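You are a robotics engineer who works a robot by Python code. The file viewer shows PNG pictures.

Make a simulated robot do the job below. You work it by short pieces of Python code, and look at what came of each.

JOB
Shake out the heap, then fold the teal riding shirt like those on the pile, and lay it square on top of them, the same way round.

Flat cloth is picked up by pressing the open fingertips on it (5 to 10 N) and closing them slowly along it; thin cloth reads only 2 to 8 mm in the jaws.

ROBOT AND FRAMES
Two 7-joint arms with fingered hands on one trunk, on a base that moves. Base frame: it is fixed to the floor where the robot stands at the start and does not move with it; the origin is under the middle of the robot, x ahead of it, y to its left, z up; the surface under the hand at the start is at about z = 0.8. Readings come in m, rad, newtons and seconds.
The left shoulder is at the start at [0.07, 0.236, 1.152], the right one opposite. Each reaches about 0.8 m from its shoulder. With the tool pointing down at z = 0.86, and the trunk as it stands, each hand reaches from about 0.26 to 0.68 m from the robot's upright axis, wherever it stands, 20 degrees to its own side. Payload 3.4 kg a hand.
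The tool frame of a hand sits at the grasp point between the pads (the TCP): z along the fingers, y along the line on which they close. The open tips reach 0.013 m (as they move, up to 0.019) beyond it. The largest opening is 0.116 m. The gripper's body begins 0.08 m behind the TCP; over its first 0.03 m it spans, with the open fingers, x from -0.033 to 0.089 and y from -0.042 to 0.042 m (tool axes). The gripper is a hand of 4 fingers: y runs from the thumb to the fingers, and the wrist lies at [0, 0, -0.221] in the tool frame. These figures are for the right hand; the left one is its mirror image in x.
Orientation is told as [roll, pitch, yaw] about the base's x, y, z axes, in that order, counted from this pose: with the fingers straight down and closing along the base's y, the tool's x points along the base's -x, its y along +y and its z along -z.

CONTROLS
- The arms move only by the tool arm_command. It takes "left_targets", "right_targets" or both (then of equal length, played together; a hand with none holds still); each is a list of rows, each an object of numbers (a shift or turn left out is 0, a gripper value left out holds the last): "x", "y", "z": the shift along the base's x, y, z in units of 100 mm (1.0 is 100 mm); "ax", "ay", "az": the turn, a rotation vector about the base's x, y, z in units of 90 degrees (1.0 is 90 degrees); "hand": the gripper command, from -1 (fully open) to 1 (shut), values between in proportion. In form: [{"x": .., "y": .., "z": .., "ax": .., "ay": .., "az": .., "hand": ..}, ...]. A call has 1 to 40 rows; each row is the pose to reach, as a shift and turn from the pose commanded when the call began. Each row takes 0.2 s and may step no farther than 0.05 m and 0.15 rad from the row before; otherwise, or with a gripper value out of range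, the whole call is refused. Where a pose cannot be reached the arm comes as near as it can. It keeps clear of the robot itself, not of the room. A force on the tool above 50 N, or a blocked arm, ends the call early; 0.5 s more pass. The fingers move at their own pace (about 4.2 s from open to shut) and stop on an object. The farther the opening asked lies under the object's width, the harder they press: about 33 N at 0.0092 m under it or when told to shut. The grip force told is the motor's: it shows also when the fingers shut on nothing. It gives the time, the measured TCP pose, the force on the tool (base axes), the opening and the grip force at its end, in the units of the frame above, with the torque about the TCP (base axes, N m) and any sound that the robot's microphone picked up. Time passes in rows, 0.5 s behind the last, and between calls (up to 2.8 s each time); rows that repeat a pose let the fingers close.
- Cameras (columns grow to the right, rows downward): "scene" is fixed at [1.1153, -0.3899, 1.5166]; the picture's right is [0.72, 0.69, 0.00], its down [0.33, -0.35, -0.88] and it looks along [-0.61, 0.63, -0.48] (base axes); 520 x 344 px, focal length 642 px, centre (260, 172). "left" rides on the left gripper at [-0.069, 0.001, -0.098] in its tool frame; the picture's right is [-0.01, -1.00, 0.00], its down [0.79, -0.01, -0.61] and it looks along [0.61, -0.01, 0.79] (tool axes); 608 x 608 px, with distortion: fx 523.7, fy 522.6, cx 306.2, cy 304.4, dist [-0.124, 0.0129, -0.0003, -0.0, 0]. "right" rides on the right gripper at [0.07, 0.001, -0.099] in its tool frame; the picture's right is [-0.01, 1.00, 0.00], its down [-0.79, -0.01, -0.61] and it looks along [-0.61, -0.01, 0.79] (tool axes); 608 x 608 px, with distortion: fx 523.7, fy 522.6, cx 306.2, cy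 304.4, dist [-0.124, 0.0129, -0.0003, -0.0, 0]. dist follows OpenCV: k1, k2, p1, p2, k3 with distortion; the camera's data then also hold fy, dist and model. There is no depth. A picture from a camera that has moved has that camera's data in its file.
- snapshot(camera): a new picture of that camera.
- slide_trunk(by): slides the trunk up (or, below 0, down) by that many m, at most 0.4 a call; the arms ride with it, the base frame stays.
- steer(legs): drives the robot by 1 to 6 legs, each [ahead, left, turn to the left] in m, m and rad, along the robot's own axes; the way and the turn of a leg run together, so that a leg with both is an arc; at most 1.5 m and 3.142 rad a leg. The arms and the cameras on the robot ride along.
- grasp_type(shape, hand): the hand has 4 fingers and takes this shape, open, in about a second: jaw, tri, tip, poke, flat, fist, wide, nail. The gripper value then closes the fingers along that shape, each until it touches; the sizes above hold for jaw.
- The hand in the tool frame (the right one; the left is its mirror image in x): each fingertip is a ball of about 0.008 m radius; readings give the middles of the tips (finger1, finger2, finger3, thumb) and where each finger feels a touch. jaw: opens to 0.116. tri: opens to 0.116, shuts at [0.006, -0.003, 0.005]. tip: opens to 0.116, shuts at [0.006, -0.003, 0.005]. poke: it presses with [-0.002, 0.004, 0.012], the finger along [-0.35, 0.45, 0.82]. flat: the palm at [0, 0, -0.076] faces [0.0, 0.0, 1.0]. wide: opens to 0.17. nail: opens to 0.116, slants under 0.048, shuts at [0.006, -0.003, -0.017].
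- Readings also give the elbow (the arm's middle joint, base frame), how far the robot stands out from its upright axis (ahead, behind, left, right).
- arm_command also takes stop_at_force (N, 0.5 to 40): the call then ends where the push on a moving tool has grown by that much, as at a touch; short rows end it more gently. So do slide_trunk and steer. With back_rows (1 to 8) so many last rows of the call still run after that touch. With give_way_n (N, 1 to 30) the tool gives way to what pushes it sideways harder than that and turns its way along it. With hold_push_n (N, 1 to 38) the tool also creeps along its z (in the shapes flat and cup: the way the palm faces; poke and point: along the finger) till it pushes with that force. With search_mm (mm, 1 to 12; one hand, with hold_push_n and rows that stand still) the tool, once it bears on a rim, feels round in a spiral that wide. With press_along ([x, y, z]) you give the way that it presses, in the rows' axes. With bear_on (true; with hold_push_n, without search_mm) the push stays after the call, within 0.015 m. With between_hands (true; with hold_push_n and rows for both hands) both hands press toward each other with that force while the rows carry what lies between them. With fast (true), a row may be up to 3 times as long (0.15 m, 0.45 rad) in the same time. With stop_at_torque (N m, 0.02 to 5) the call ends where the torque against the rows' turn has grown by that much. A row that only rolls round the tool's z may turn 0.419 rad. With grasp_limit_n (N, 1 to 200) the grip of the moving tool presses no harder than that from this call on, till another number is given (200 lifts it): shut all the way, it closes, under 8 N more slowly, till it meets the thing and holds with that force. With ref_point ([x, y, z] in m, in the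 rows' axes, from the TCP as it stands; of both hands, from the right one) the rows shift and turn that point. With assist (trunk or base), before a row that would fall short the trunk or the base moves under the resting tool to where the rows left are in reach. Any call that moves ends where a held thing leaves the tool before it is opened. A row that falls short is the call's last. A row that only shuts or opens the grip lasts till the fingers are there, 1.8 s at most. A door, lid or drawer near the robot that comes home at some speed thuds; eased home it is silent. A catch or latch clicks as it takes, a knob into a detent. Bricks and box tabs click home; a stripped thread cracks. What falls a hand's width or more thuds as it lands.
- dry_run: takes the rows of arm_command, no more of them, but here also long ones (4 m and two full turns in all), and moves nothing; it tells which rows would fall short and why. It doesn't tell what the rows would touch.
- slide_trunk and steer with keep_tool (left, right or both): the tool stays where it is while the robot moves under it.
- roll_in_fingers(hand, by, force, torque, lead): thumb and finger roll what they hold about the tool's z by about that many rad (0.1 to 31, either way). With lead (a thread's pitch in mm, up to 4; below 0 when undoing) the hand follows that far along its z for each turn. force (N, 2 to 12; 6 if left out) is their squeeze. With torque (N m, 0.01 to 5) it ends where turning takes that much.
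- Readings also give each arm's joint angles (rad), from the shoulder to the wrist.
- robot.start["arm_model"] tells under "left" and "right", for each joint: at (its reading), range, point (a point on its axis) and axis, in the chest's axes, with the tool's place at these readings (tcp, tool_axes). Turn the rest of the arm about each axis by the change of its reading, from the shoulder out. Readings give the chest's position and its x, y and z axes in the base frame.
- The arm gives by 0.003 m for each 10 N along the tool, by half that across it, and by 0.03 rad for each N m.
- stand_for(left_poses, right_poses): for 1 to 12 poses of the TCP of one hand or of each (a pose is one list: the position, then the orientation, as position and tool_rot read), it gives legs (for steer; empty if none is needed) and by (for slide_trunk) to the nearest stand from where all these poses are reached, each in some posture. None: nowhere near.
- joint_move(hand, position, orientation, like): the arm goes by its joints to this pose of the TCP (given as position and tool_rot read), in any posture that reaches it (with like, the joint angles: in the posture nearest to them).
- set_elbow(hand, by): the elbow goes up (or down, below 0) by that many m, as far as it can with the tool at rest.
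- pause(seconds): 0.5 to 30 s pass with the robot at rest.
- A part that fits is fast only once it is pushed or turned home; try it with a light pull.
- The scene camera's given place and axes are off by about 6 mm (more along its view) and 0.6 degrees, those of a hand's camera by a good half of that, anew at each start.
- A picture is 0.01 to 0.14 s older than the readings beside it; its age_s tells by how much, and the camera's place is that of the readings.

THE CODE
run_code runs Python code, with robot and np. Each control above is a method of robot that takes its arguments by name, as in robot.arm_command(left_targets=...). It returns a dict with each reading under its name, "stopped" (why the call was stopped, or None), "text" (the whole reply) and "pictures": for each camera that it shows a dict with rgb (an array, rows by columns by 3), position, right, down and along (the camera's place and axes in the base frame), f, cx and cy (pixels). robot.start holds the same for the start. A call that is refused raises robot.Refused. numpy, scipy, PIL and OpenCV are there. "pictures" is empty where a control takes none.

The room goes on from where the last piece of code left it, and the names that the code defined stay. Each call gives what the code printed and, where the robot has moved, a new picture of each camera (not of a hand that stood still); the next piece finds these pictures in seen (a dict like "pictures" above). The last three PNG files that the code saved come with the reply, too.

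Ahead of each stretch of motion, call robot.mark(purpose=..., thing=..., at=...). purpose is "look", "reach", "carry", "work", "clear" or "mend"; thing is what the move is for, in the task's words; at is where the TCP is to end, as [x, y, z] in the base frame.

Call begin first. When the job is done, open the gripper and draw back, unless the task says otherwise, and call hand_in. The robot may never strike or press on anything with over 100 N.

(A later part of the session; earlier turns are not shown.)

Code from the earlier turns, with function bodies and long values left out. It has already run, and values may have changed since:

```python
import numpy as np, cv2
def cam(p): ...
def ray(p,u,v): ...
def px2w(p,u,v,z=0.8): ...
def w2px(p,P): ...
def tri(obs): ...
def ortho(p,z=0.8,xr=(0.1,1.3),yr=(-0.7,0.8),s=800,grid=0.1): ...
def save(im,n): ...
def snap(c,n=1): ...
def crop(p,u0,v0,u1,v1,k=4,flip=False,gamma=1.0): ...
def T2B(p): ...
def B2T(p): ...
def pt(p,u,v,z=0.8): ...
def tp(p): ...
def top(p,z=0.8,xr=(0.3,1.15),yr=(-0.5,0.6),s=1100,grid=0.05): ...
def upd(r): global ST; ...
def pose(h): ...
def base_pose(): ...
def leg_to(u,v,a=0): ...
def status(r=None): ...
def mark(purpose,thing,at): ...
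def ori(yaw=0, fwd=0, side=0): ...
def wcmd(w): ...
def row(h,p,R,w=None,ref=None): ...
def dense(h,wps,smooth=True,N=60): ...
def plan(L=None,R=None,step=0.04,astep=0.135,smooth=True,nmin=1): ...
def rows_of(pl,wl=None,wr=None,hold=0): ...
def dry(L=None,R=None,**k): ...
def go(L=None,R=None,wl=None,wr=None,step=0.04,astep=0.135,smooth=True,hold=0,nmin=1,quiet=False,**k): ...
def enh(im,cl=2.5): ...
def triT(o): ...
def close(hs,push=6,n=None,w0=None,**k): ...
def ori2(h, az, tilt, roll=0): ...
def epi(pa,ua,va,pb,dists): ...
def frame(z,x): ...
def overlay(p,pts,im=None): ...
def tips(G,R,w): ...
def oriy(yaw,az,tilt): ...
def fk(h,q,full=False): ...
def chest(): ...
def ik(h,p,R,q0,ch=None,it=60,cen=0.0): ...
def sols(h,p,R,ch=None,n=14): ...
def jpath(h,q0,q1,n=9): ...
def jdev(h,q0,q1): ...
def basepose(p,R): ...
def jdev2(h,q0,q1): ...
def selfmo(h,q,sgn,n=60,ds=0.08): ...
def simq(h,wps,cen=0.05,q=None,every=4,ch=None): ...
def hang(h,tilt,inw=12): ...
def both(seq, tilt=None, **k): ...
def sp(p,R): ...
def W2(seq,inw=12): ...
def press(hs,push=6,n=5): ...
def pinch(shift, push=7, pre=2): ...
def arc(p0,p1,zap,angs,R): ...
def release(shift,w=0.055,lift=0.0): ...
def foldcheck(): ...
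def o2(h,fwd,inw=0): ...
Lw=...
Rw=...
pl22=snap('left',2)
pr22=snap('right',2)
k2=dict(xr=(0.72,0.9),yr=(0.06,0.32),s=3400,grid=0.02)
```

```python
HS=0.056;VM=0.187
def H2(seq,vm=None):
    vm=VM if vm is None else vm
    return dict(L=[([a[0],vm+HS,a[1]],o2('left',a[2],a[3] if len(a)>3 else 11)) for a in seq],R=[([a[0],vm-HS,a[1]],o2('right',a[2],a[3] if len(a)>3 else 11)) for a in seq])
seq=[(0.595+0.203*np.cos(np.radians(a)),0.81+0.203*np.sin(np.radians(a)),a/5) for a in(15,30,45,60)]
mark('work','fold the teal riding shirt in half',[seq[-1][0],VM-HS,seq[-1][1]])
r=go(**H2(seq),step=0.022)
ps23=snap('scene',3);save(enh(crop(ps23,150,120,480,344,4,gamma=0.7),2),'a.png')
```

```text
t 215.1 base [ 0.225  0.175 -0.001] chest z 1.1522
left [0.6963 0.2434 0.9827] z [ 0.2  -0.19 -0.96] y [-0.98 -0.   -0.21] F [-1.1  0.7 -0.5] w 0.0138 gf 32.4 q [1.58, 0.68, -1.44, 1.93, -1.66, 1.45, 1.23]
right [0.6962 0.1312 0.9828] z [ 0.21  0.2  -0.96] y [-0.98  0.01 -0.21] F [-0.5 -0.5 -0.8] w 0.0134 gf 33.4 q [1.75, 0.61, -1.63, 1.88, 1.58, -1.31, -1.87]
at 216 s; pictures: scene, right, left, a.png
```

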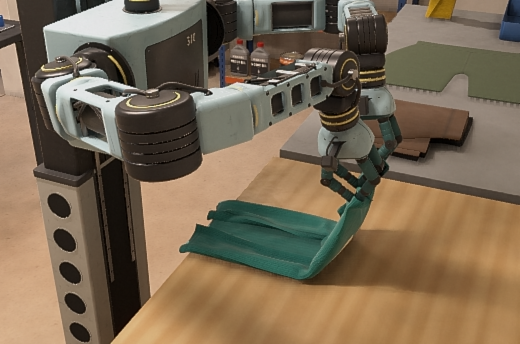

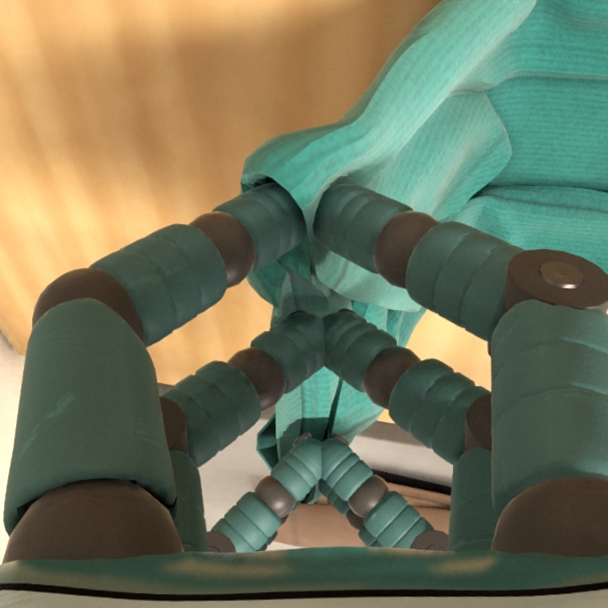

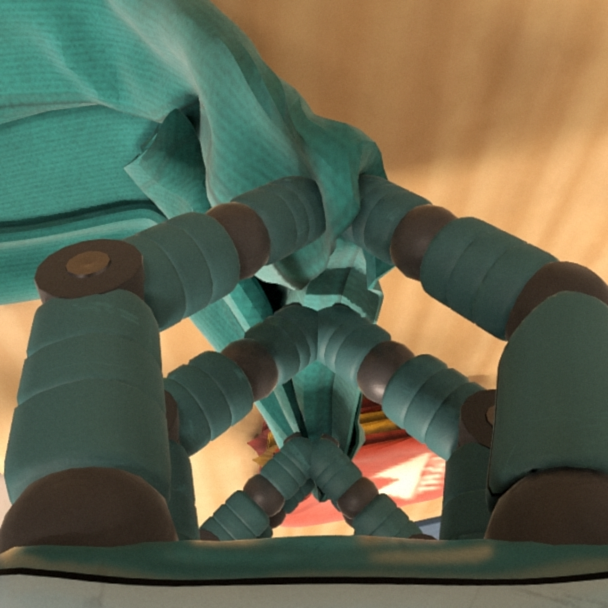

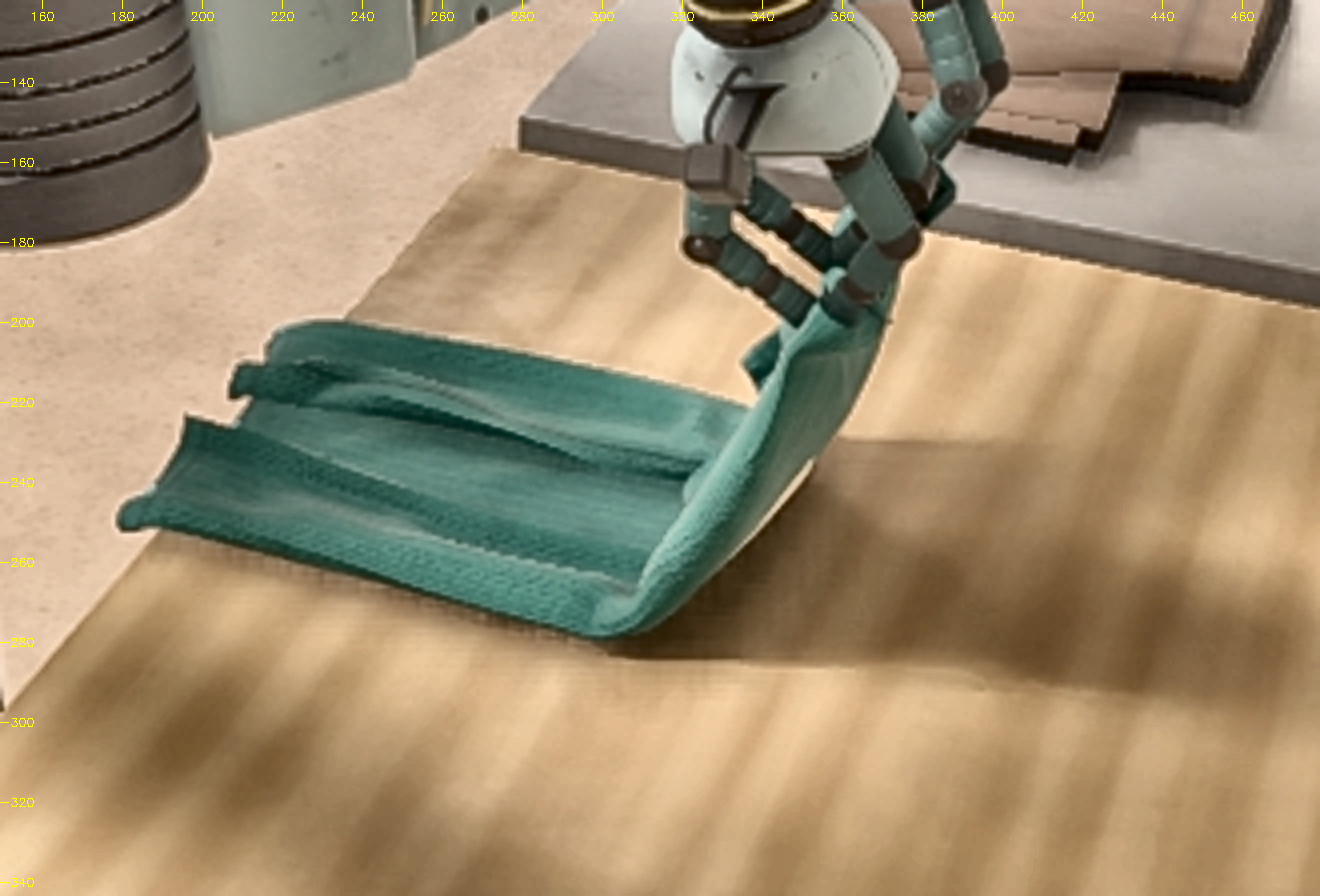

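```python
print(np.round(pt(ps23,301,279,0.80),3))
mark('work','fold the teal riding shirt in half',[0.506,VM-HS,0.983])
r=upd(robot.steer(legs=[[-0.19,-0.002,0.0]]));status(r)
ps23=snap('scene',3);save(enh(crop(ps23,120,120,450,344,4,gamma=0.7),2),'a.png')
```

```text
[0.619 0.099 0.8  ]
t 218.7 base [ 0.029  0.174 -0.002] chest z 1.1521
left [0.5015 0.2437 0.9823] z [ 0.2  -0.19 -0.96] y [-0.98 -0.   -0.21] F [-1.8  1.   0.3] w 0.0138 gf 33.4 q [1.58, 0.68, -1.44, 1.92, -1.66, 1.45, 1.23]
right [0.5018 0.1315 0.9824] z [ 0.2   0.2  -0.96] y [-0.98  0.   -0.21] F [-0.7 -0.1  0.1] w 0.0134 gf 32.8 q [1.75, 0.61, -1.63, 1.88, 1.58, -1.31, -1.87]
at 220 s; pictures: scene, right, left, a.png
```

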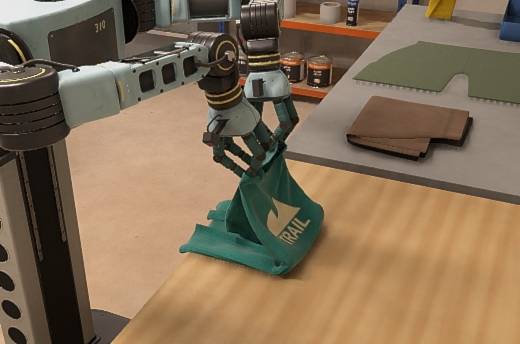

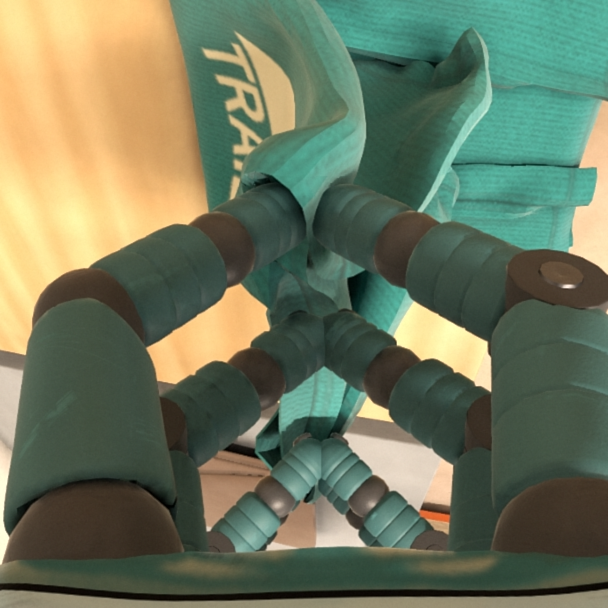

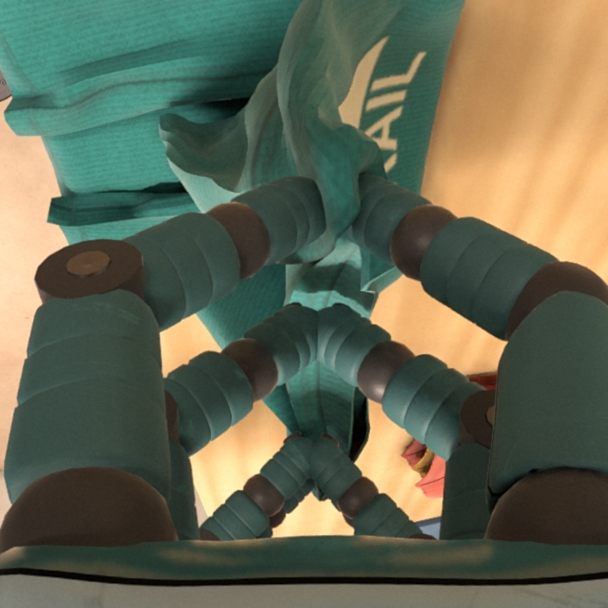

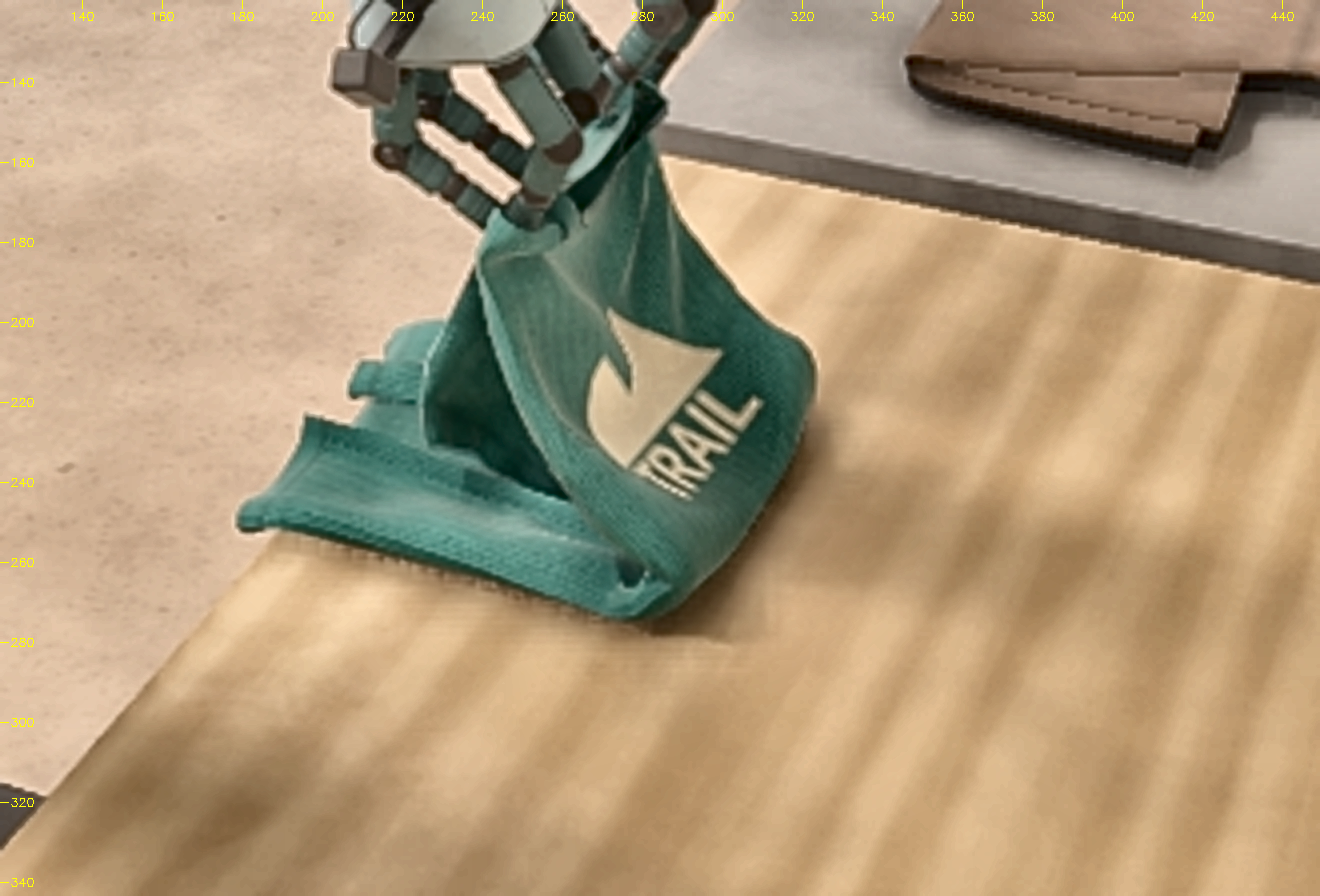

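```python
pl23=snap('left',2);pr23=snap('right',2)
save(enh(crop(pr23,300,0,608,330,4,gamma=0.9),2),'a.png');save(enh(crop(pl23,0,0,320,360,4,gamma=0.7),2),'b.png')
for e in epi(ps23,226,231,pr23,[1.1,1.13,1.16,1.19,1.22]):print(e)
for e in epi(ps23,226,231,pl23,[1.1,1.13,1.16,1.19,1.22]):print(e)
print(np.round(pt(ps23,283,272,0.803),3),np.round(pt(ps23,323,215,0.815),3))
```

```text
(1.1, [0.497, 0.052, 0.9], [389.1, -171.4])
(1.13, [0.486, 0.074, 0.883], [426.4, -86.0])
(1.16, [0.474, 0.096, 0.866], [452.8, -20.7])
(1.19, [0.463, 0.119, 0.849], [472.1, 29.8])
(1.22, [0.452, 0.141, 0.832], [486.8, 69.6])
(1.1, [0.497, 0.052, 0.9], [265.9, 408.7])
(1.13, [0.486, 0.074, 0.883], [241.4, 368.3])
(1.16, [0.474, 0.096, 0.866], [215.7, 325.7])
(1.19, [0.463, 0.119, 0.849], [189.1, 281.2])
(1.22, [0.452, 0.141, 0.832], [161.6, 234.7])
[0.583 0.101 0.803] [0.597 0.291 0.815]
at 224 s; pictures: a.png, b.png
```

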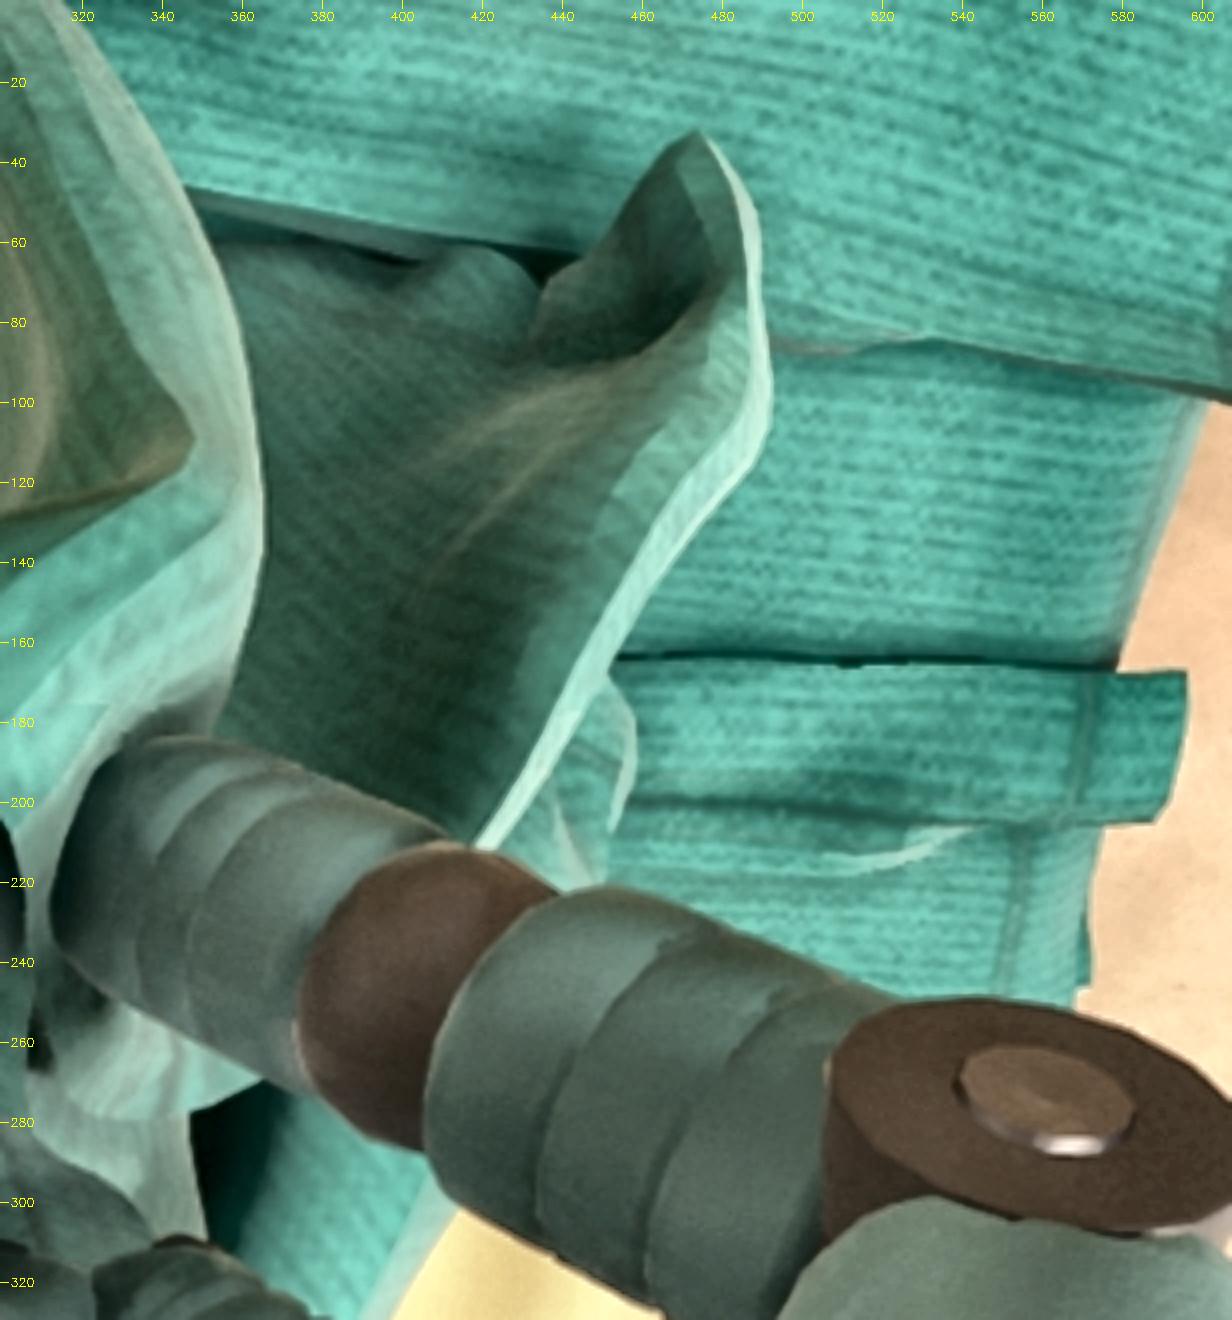

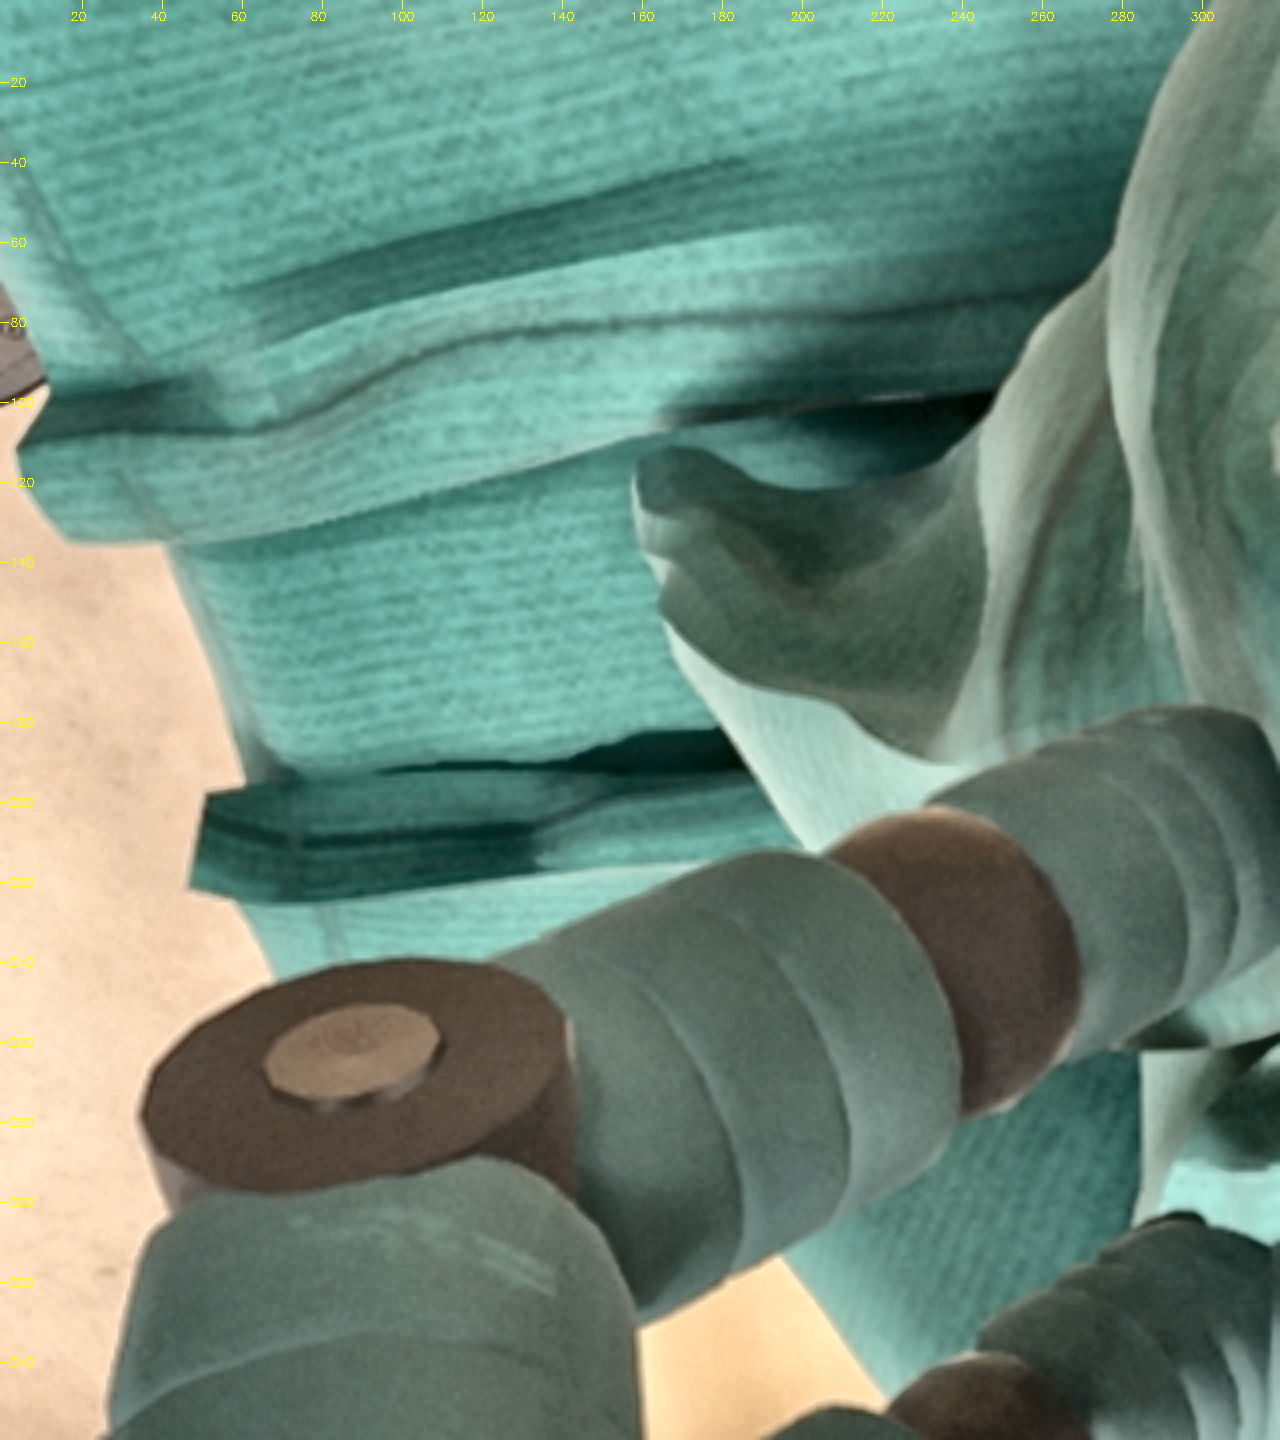

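```python
print('left tip',triT([(pl23,160,118),(pr23,452,170)]))
for e in epi(pl23,160,118,pr23,[0.2,0.22,0.24,0.26,0.28]):print(e)
print('flapL',triT([(pl23,15,135),(pr23,596,168),(ps23,207,217)]))
print('flapR',triT([(pl23,48,221),(ps23,196,223)]))
print('hem R',[np.round(pt(ps23,179,250,z),3).tolist() for z in(0.79,0.8)])
print('sides',[np.round(pt(ps23,*q,0.802),3).tolist() for q in[(200,254),(240,265),(275,273)]],[np.round(pt(ps23,*q,0.812),3).tolist() for q in[(229,200)]])
seq=[(0.455,0.945,16),(0.42,0.90,22),(0.397,0.86,27),(0.387,0.838,30)]
dry(**H2(seq,0.184),step=0.02);simq('left',H2(seq,0.184)['L']);simq('right',H2(seq,0.184)['R']);
```

```text
left tip (array([0.4597, 0.2031, 0.8183]), array([0.0031, 0.0031]))
(0.2, [0.469, 0.239, 0.887], [411.7, 304.7])
(0.22, [0.467, 0.23, 0.869], [419.7, 267.4])
(0.24, [0.466, 0.22, 0.851], [427.3, 231.4])
(0.26, [0.464, 0.211, 0.833], [434.4, 196.9])
(0.28, [0.463, 0.202, 0.816], [441.1, 163.9])
flapL (array([0.3838, 0.1975, 0.8097]), array([0.0048, 0.0032, 0.0028]))
flapR (array([0.3875, 0.1519, 0.8241]), array([0.0053, 0.0053]))
hem R [[0.369, 0.104, 0.79], [0.377, 0.092, 0.8]]
sides [[0.42, 0.093, 0.802], [0.503, 0.091, 0.802], [0.571, 0.094, 0.802]] [[0.395, 0.275, 0.812]]
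10 rows: every row is in reach
left fingertips at the last pose, as now bent (base frame): [[0.265, 0.378, 0.832], [0.276, 0.343, 0.839], [0.284, 0.346, 0.844], [0.279, 0.383, 0.839]]
right fingertips at the last pose, as now bent (base frame): [[0.32, 0.24, 0.832], [0.303, 0.274, 0.838], [0.31, 0.276, 0.843], [0.332, 0.246, 0.839]]
left [0.47 0.24 0.96] [ 1.55  0.74 -1.49  2.09 -1.75  1.39  1.34] 0.0
left [0.39 0.24 0.84] [ 1.29  0.77 -1.86  2.45 -2.64  1.34  1.8 ] 0.0
right [0.47 0.13 0.96] [ 1.73  0.65 -1.67  2.05  1.46 -1.28 -1.75] 0.0
right [0.39 0.13 0.84] [ 1.42  0.64 -1.97  2.4   0.55 -1.33 -1.22] 0.0
at 227 s; pictures: scene
```

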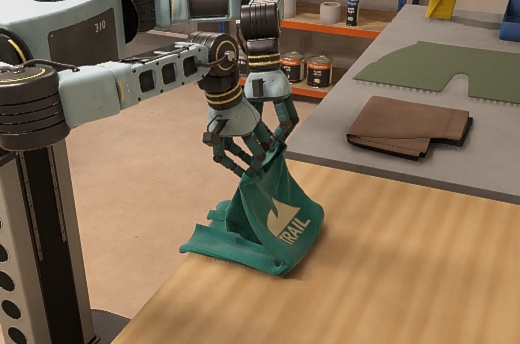

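```python
def H3(seq):
    return dict(L=[([a[0],a[1]+HS,a[2]],o2('left',a[3],11)) for a in seq],R=[([a[0],a[1]-HS,a[2]],o2('right',a[3],11)) for a in seq])
seq=[(0.485,0.212,0.972,13),(0.462,0.215,0.945,16),(0.435,0.185,0.912,20),(0.412,0.178,0.88,24),(0.40,0.181,0.86,26)]
mark('work','fold the teal riding shirt in half',[0.39,0.181-HS,0.84])
r=go(**H3(seq),step=0.016)
ps24=snap('scene',3);save(enh(crop(ps24,140,150,360,310,6,gamma=0.7),2),'a.png')
```

```text
t 230.2 base [ 0.029  0.174 -0.002] chest z 1.1524
left [0.3988 0.2367 0.8609] z [ 0.43 -0.19 -0.88] y [-0.9  -0.   -0.44] F [-1.8  0.5 -0.4] w 0.0138 gf 33.5 q [1.32, 0.77, -1.74, 2.42, -2.43, 1.35, 1.71]
right [0.3988 0.1248 0.8609] z [ 0.43  0.19 -0.88] y [-0.9   0.   -0.43] F [ 0.3 -1.5  0. ] w 0.0134 gf 33.1 q [1.56, 0.67, -1.95, 2.39, 0.78, -1.24, -1.28]
at 231 s; pictures: scene, right, left, a.png
```

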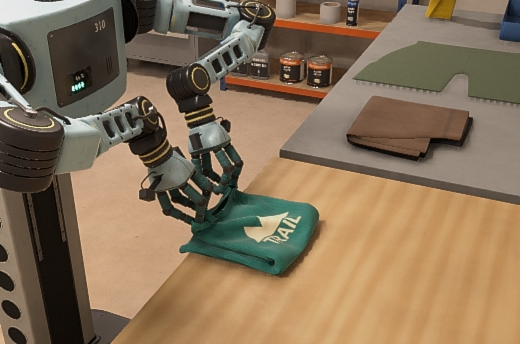

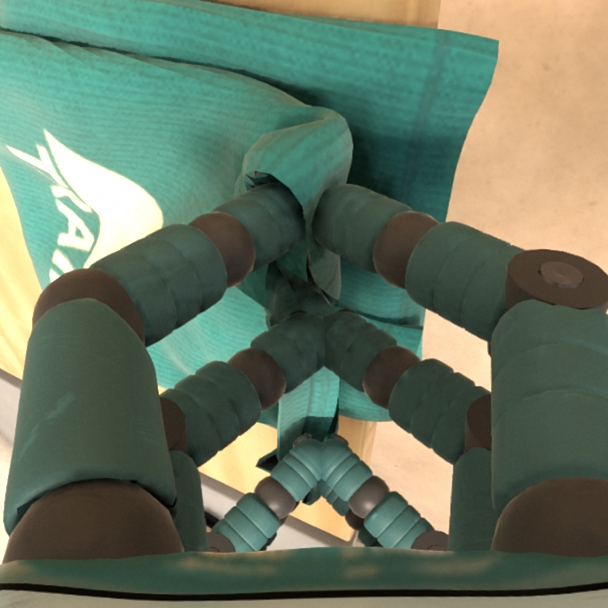

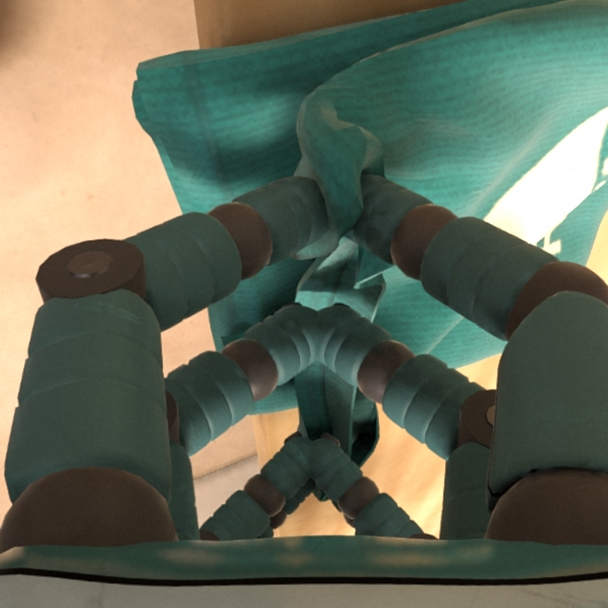

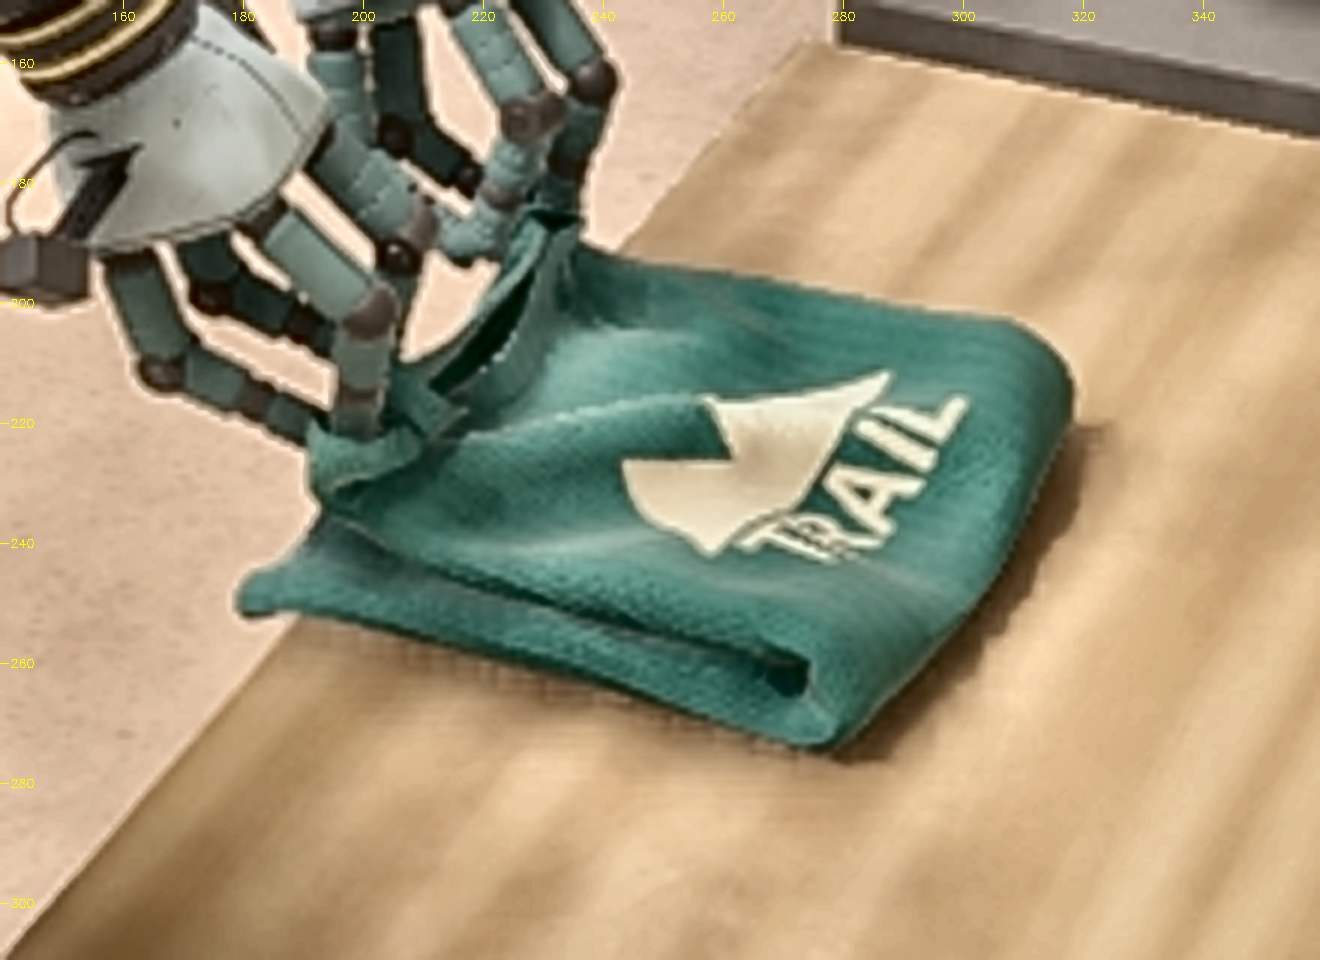

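```python
print([np.round(pt(ps24,*q,z),3).tolist() for q,z in[((318,215),0.815),((303,249),0.812),((279,272),0.803),((179,250),0.795)]])
mark('work','fold the teal riding shirt in half',[0.39,0.181-HS,0.836])
r=go(**H3([(0.391,0.181,0.836,29)]),step=0.013,quiet=True)
mark('clear','let go of the shoulders of the teal riding shirt',[0.38,0.181-HS,0.83])
r=release(dict(left=[-0.014,0,-0.006],right=[-0.014,0,-0.006]),w=0.04)
ps24=snap('scene',3);save(enh(crop(ps24,140,150,360,310,6,gamma=0.7),2),'a.png')
```

```text
[[0.587, 0.287, 0.815], [0.597, 0.169, 0.812], [0.577, 0.099, 0.803], [0.373, 0.098, 0.795]]
t 234.8 base [ 0.029  0.174 -0.002] chest z 1.1524
left [0.377  0.2375 0.8295] z [ 0.48 -0.19 -0.86] y [-0.87 -0.   -0.49] F [-1.9  0.8 -0.4] w 0.0387 gf 0.1 q [1.22, 0.76, -1.84, 2.44, -2.68, 1.37, 1.8]
right [0.3771 0.1252 0.8296] z [ 0.48  0.19 -0.86] y [-0.87 -0.01 -0.49] F [ 0.1 -1.  -0.3] w 0.0394 gf 0.2 q [1.46, 0.62, -2.04, 2.42, 0.54, -1.3, -1.16]
at 235 s; pictures: scene, right, left, a.png
```

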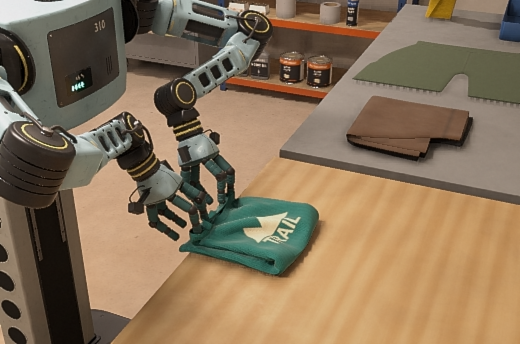

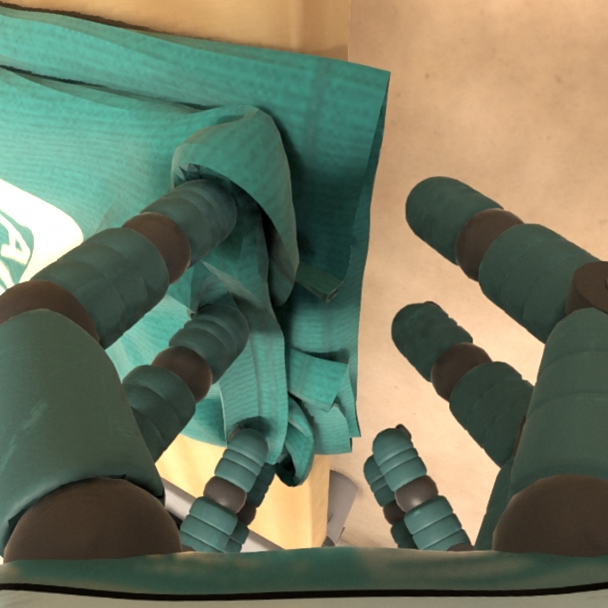

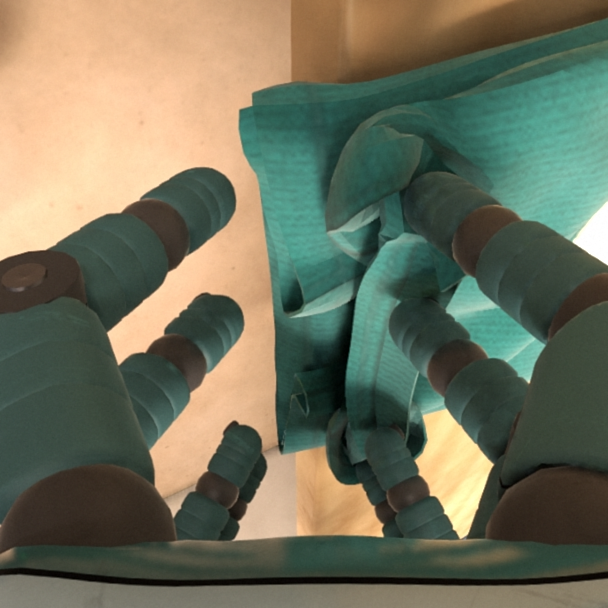

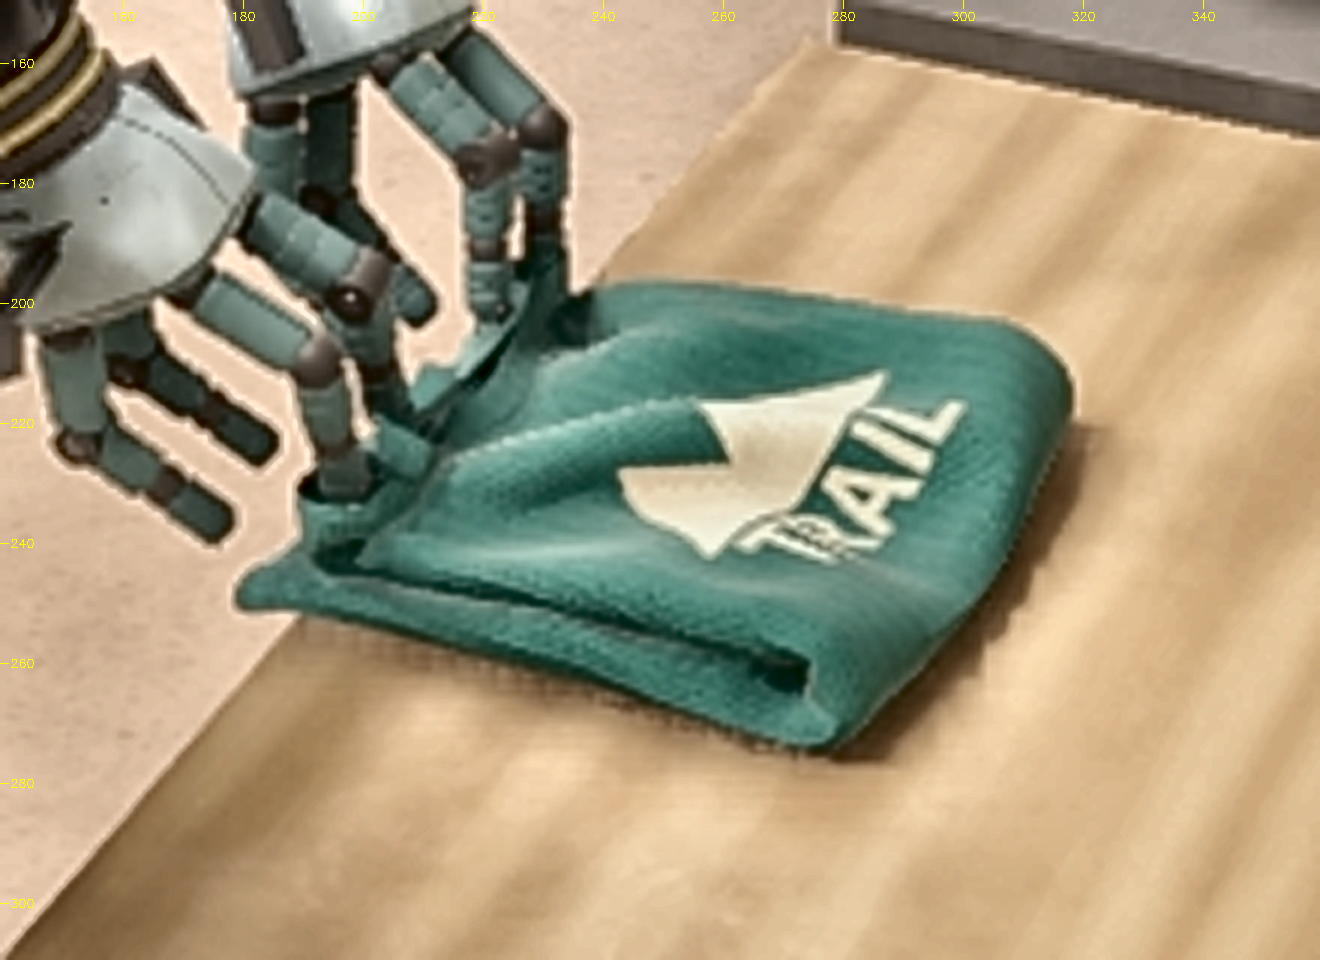

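```python
mark('work','smooth the shoulders of the teal riding shirt',[0.342,0.181-HS,0.832])
r=go(**H3([(0.342,0.181,0.832,19)]),step=0.008)
ps24=snap('scene',3);save(enh(crop(ps24,140,150,360,310,6,gamma=0.7),2),'a.png')
```

```text
t 237.3 base [ 0.029  0.174 -0.002] chest z 1.1513
left [0.3424 0.2364 0.8318] z [ 0.32 -0.19 -0.93] y [-0.95  0.   -0.33] F [-1.5  0.6 -0.1] w 0.0394 gf 0.1 q [1.24, 0.76, -1.79, 2.48, -2.44, 1.37, 1.78]
right [0.3428 0.125  0.8307] z [ 0.32  0.19 -0.93] y [-0.94 -0.   -0.33] F [-0.3 -0.4 -0.3] w 0.0394 gf 0.2 q [1.48, 0.64, -1.98, 2.45, 0.76, -1.27, -1.2]
at 237 s; pictures: scene, right, left, a.png
```

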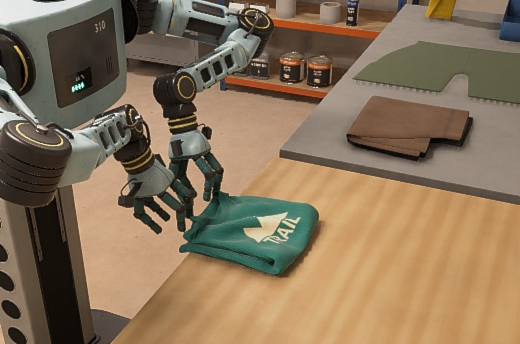

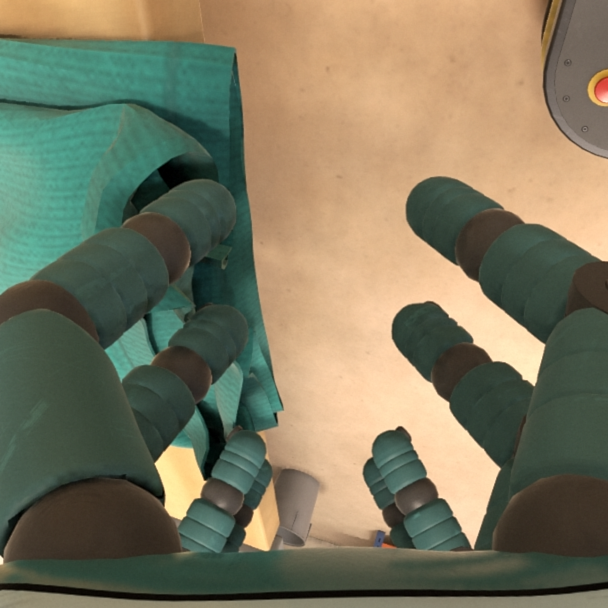

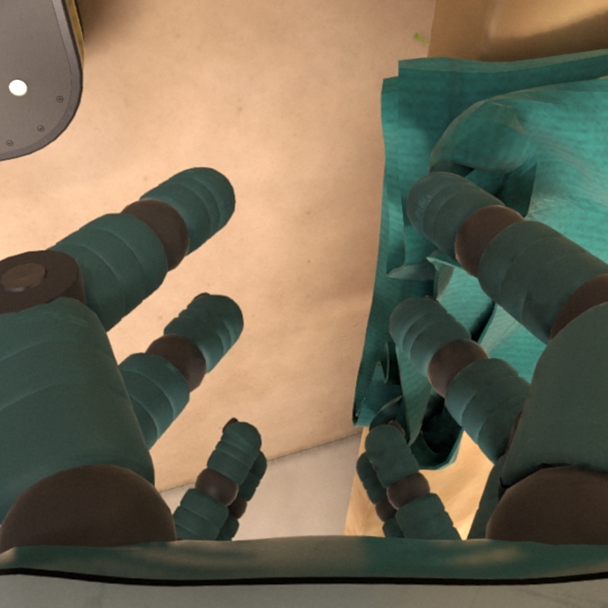

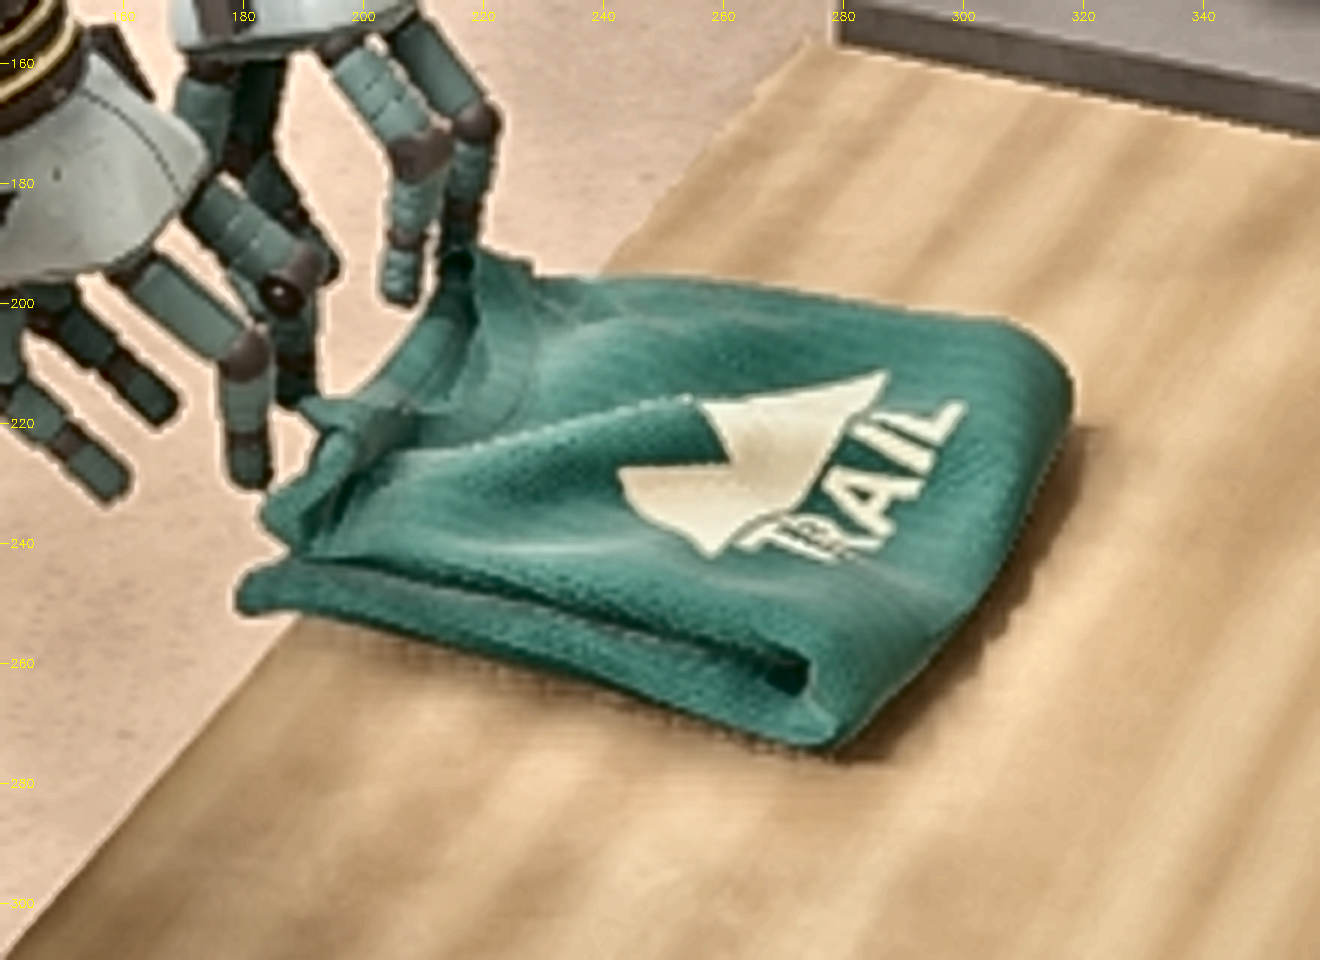

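```python
mark('reach','near edge of the folded teal riding shirt',[0.34,0.125,0.83])
r=upd(robot.steer(legs=[[-0.16,0.0,0.0]],keep_tool='both'));status(r)
r=upd(robot.slide_trunk(by=-0.15,keep_tool='both'));status(r)
```

```text
t 241.1 base [-0.133  0.177 -0.004] chest z 1.1522
left [0.341  0.2366 0.8311] z [ 0.32 -0.19 -0.93] y [-0.95  0.   -0.33] F [-1.3  0.3 -0.4] w 0.0394 gf 0.0 q [1.32, 0.67, -1.66, 1.94, -2.13, 1.15, 1.35]
right [0.3421 0.1254 0.831 ] z [ 0.32  0.19 -0.93] y [-0.94 -0.   -0.33] F [-0.1 -0.4 -0.5] w 0.0394 gf 0.1 q [1.54, 0.59, -1.9, 1.92, 1.09, -1.01, -1.68]
t 243.8 base [-0.133  0.177 -0.004] chest z 1.0032
left [0.3412 0.2367 0.832 ] z [ 0.32 -0.19 -0.93] y [-0.95  0.   -0.33] F [-1.8  0.5 -0.4] w 0.0394 gf 0.0 q [1.57, 0.69, -1.46, 2.02, -1.79, 1.4, 1.3]
right [0.342  0.1252 0.8321] z [ 0.32  0.19 -0.93] y [-0.94 -0.   -0.33] F [ 0.2 -0.7  0. ] w 0.0394 gf 0.0 q [1.8, 0.65, -1.7, 2.0, 1.46, -1.24, -1.79]
at 244 s; pictures: scene
```

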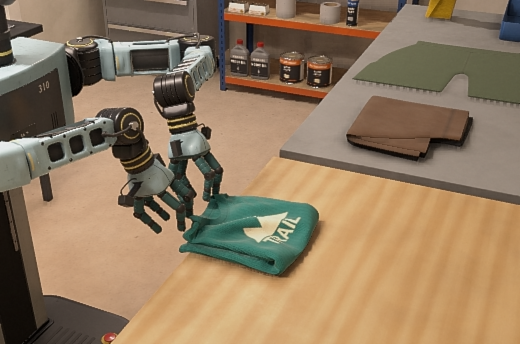

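```python
def H4(seq,hs):
    return dict(L=[([a[0],a[1]+hs,a[2]],o2('left',a[3],a[4])) for a in seq],R=[([a[0],a[1]-hs,a[2]],o2('right',a[3],a[4])) for a in seq])
seq=[(0.322,0.181,0.84,40,11),(0.325,0.181,0.84,60,10)]
dry(**H4(seq+[(0.39,0.181,0.812,62,10)],0.06));simq('left',H4(seq+[(0.39,0.181,0.812,62,10)],0.06)['L'])
mark('reach','near edge of the folded teal riding shirt',[0.325,0.121,0.84])
r=go(**H4(seq,0.06),wl=0.07,wr=0.07,step=0.02,astep=0.11)
pl25=snap('left',3);pr25=snap('right',3);ps25=snap('scene',3)
save(enh(crop(pl25,100,0,608,560,2.2,gamma=0.7),2),'a.png');save(enh(crop(pr25,0,0,508,560,2.2),2),'b.png');save(enh(crop(ps25,160,170,340,290,7,gamma=0.7),2),'c.png')
```

```text
8 rows: every row is in reach
left fingertips at the last pose, as now bent (base frame): [[0.265, 0.38, 0.783], [0.273, 0.343, 0.786], [0.298, 0.352, 0.836], [0.29, 0.389, 0.833]]
right fingertips at the last pose, as now bent (base frame): [[0.321, 0.235, 0.783], [0.302, 0.268, 0.786], [0.327, 0.277, 0.836], [0.345, 0.245, 0.833]]
left [0.33 0.24 0.84] [ 1.59  0.75 -1.5   2.15 -1.92  1.37  1.39] 0.0
left [0.32 0.24 0.84] [ 1.58  0.79 -1.72  2.46 -2.62  1.42  1.71] 0.0
left [0.39 0.24 0.81] [ 1.6   0.72 -1.92  2.24 -2.86  1.26  1.81] 0.0159
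t 246.4 base [-0.133  0.177 -0.004] chest z 1.0028
left [0.325  0.2408 0.839 ] z [ 0.85 -0.18 -0.49] y [-0.5   0.   -0.87] F [-3.5  2.  -2.2] w 0.0707 gf 0.1 q [1.51, 0.77, -1.75, 2.48, -2.84, 1.48, 1.73]
right [0.325  0.1212 0.839 ] z [ 0.85  0.17 -0.49] y [-0.5   0.   -0.86] F [-0.3 -4.4 -0.7] w 0.0694 gf 0.0 q [1.77, 0.66, -1.96, 2.46, 0.39, -1.44, -1.21]
at 246 s; pictures: scene, right, left, a.png, b.png, c.png
```

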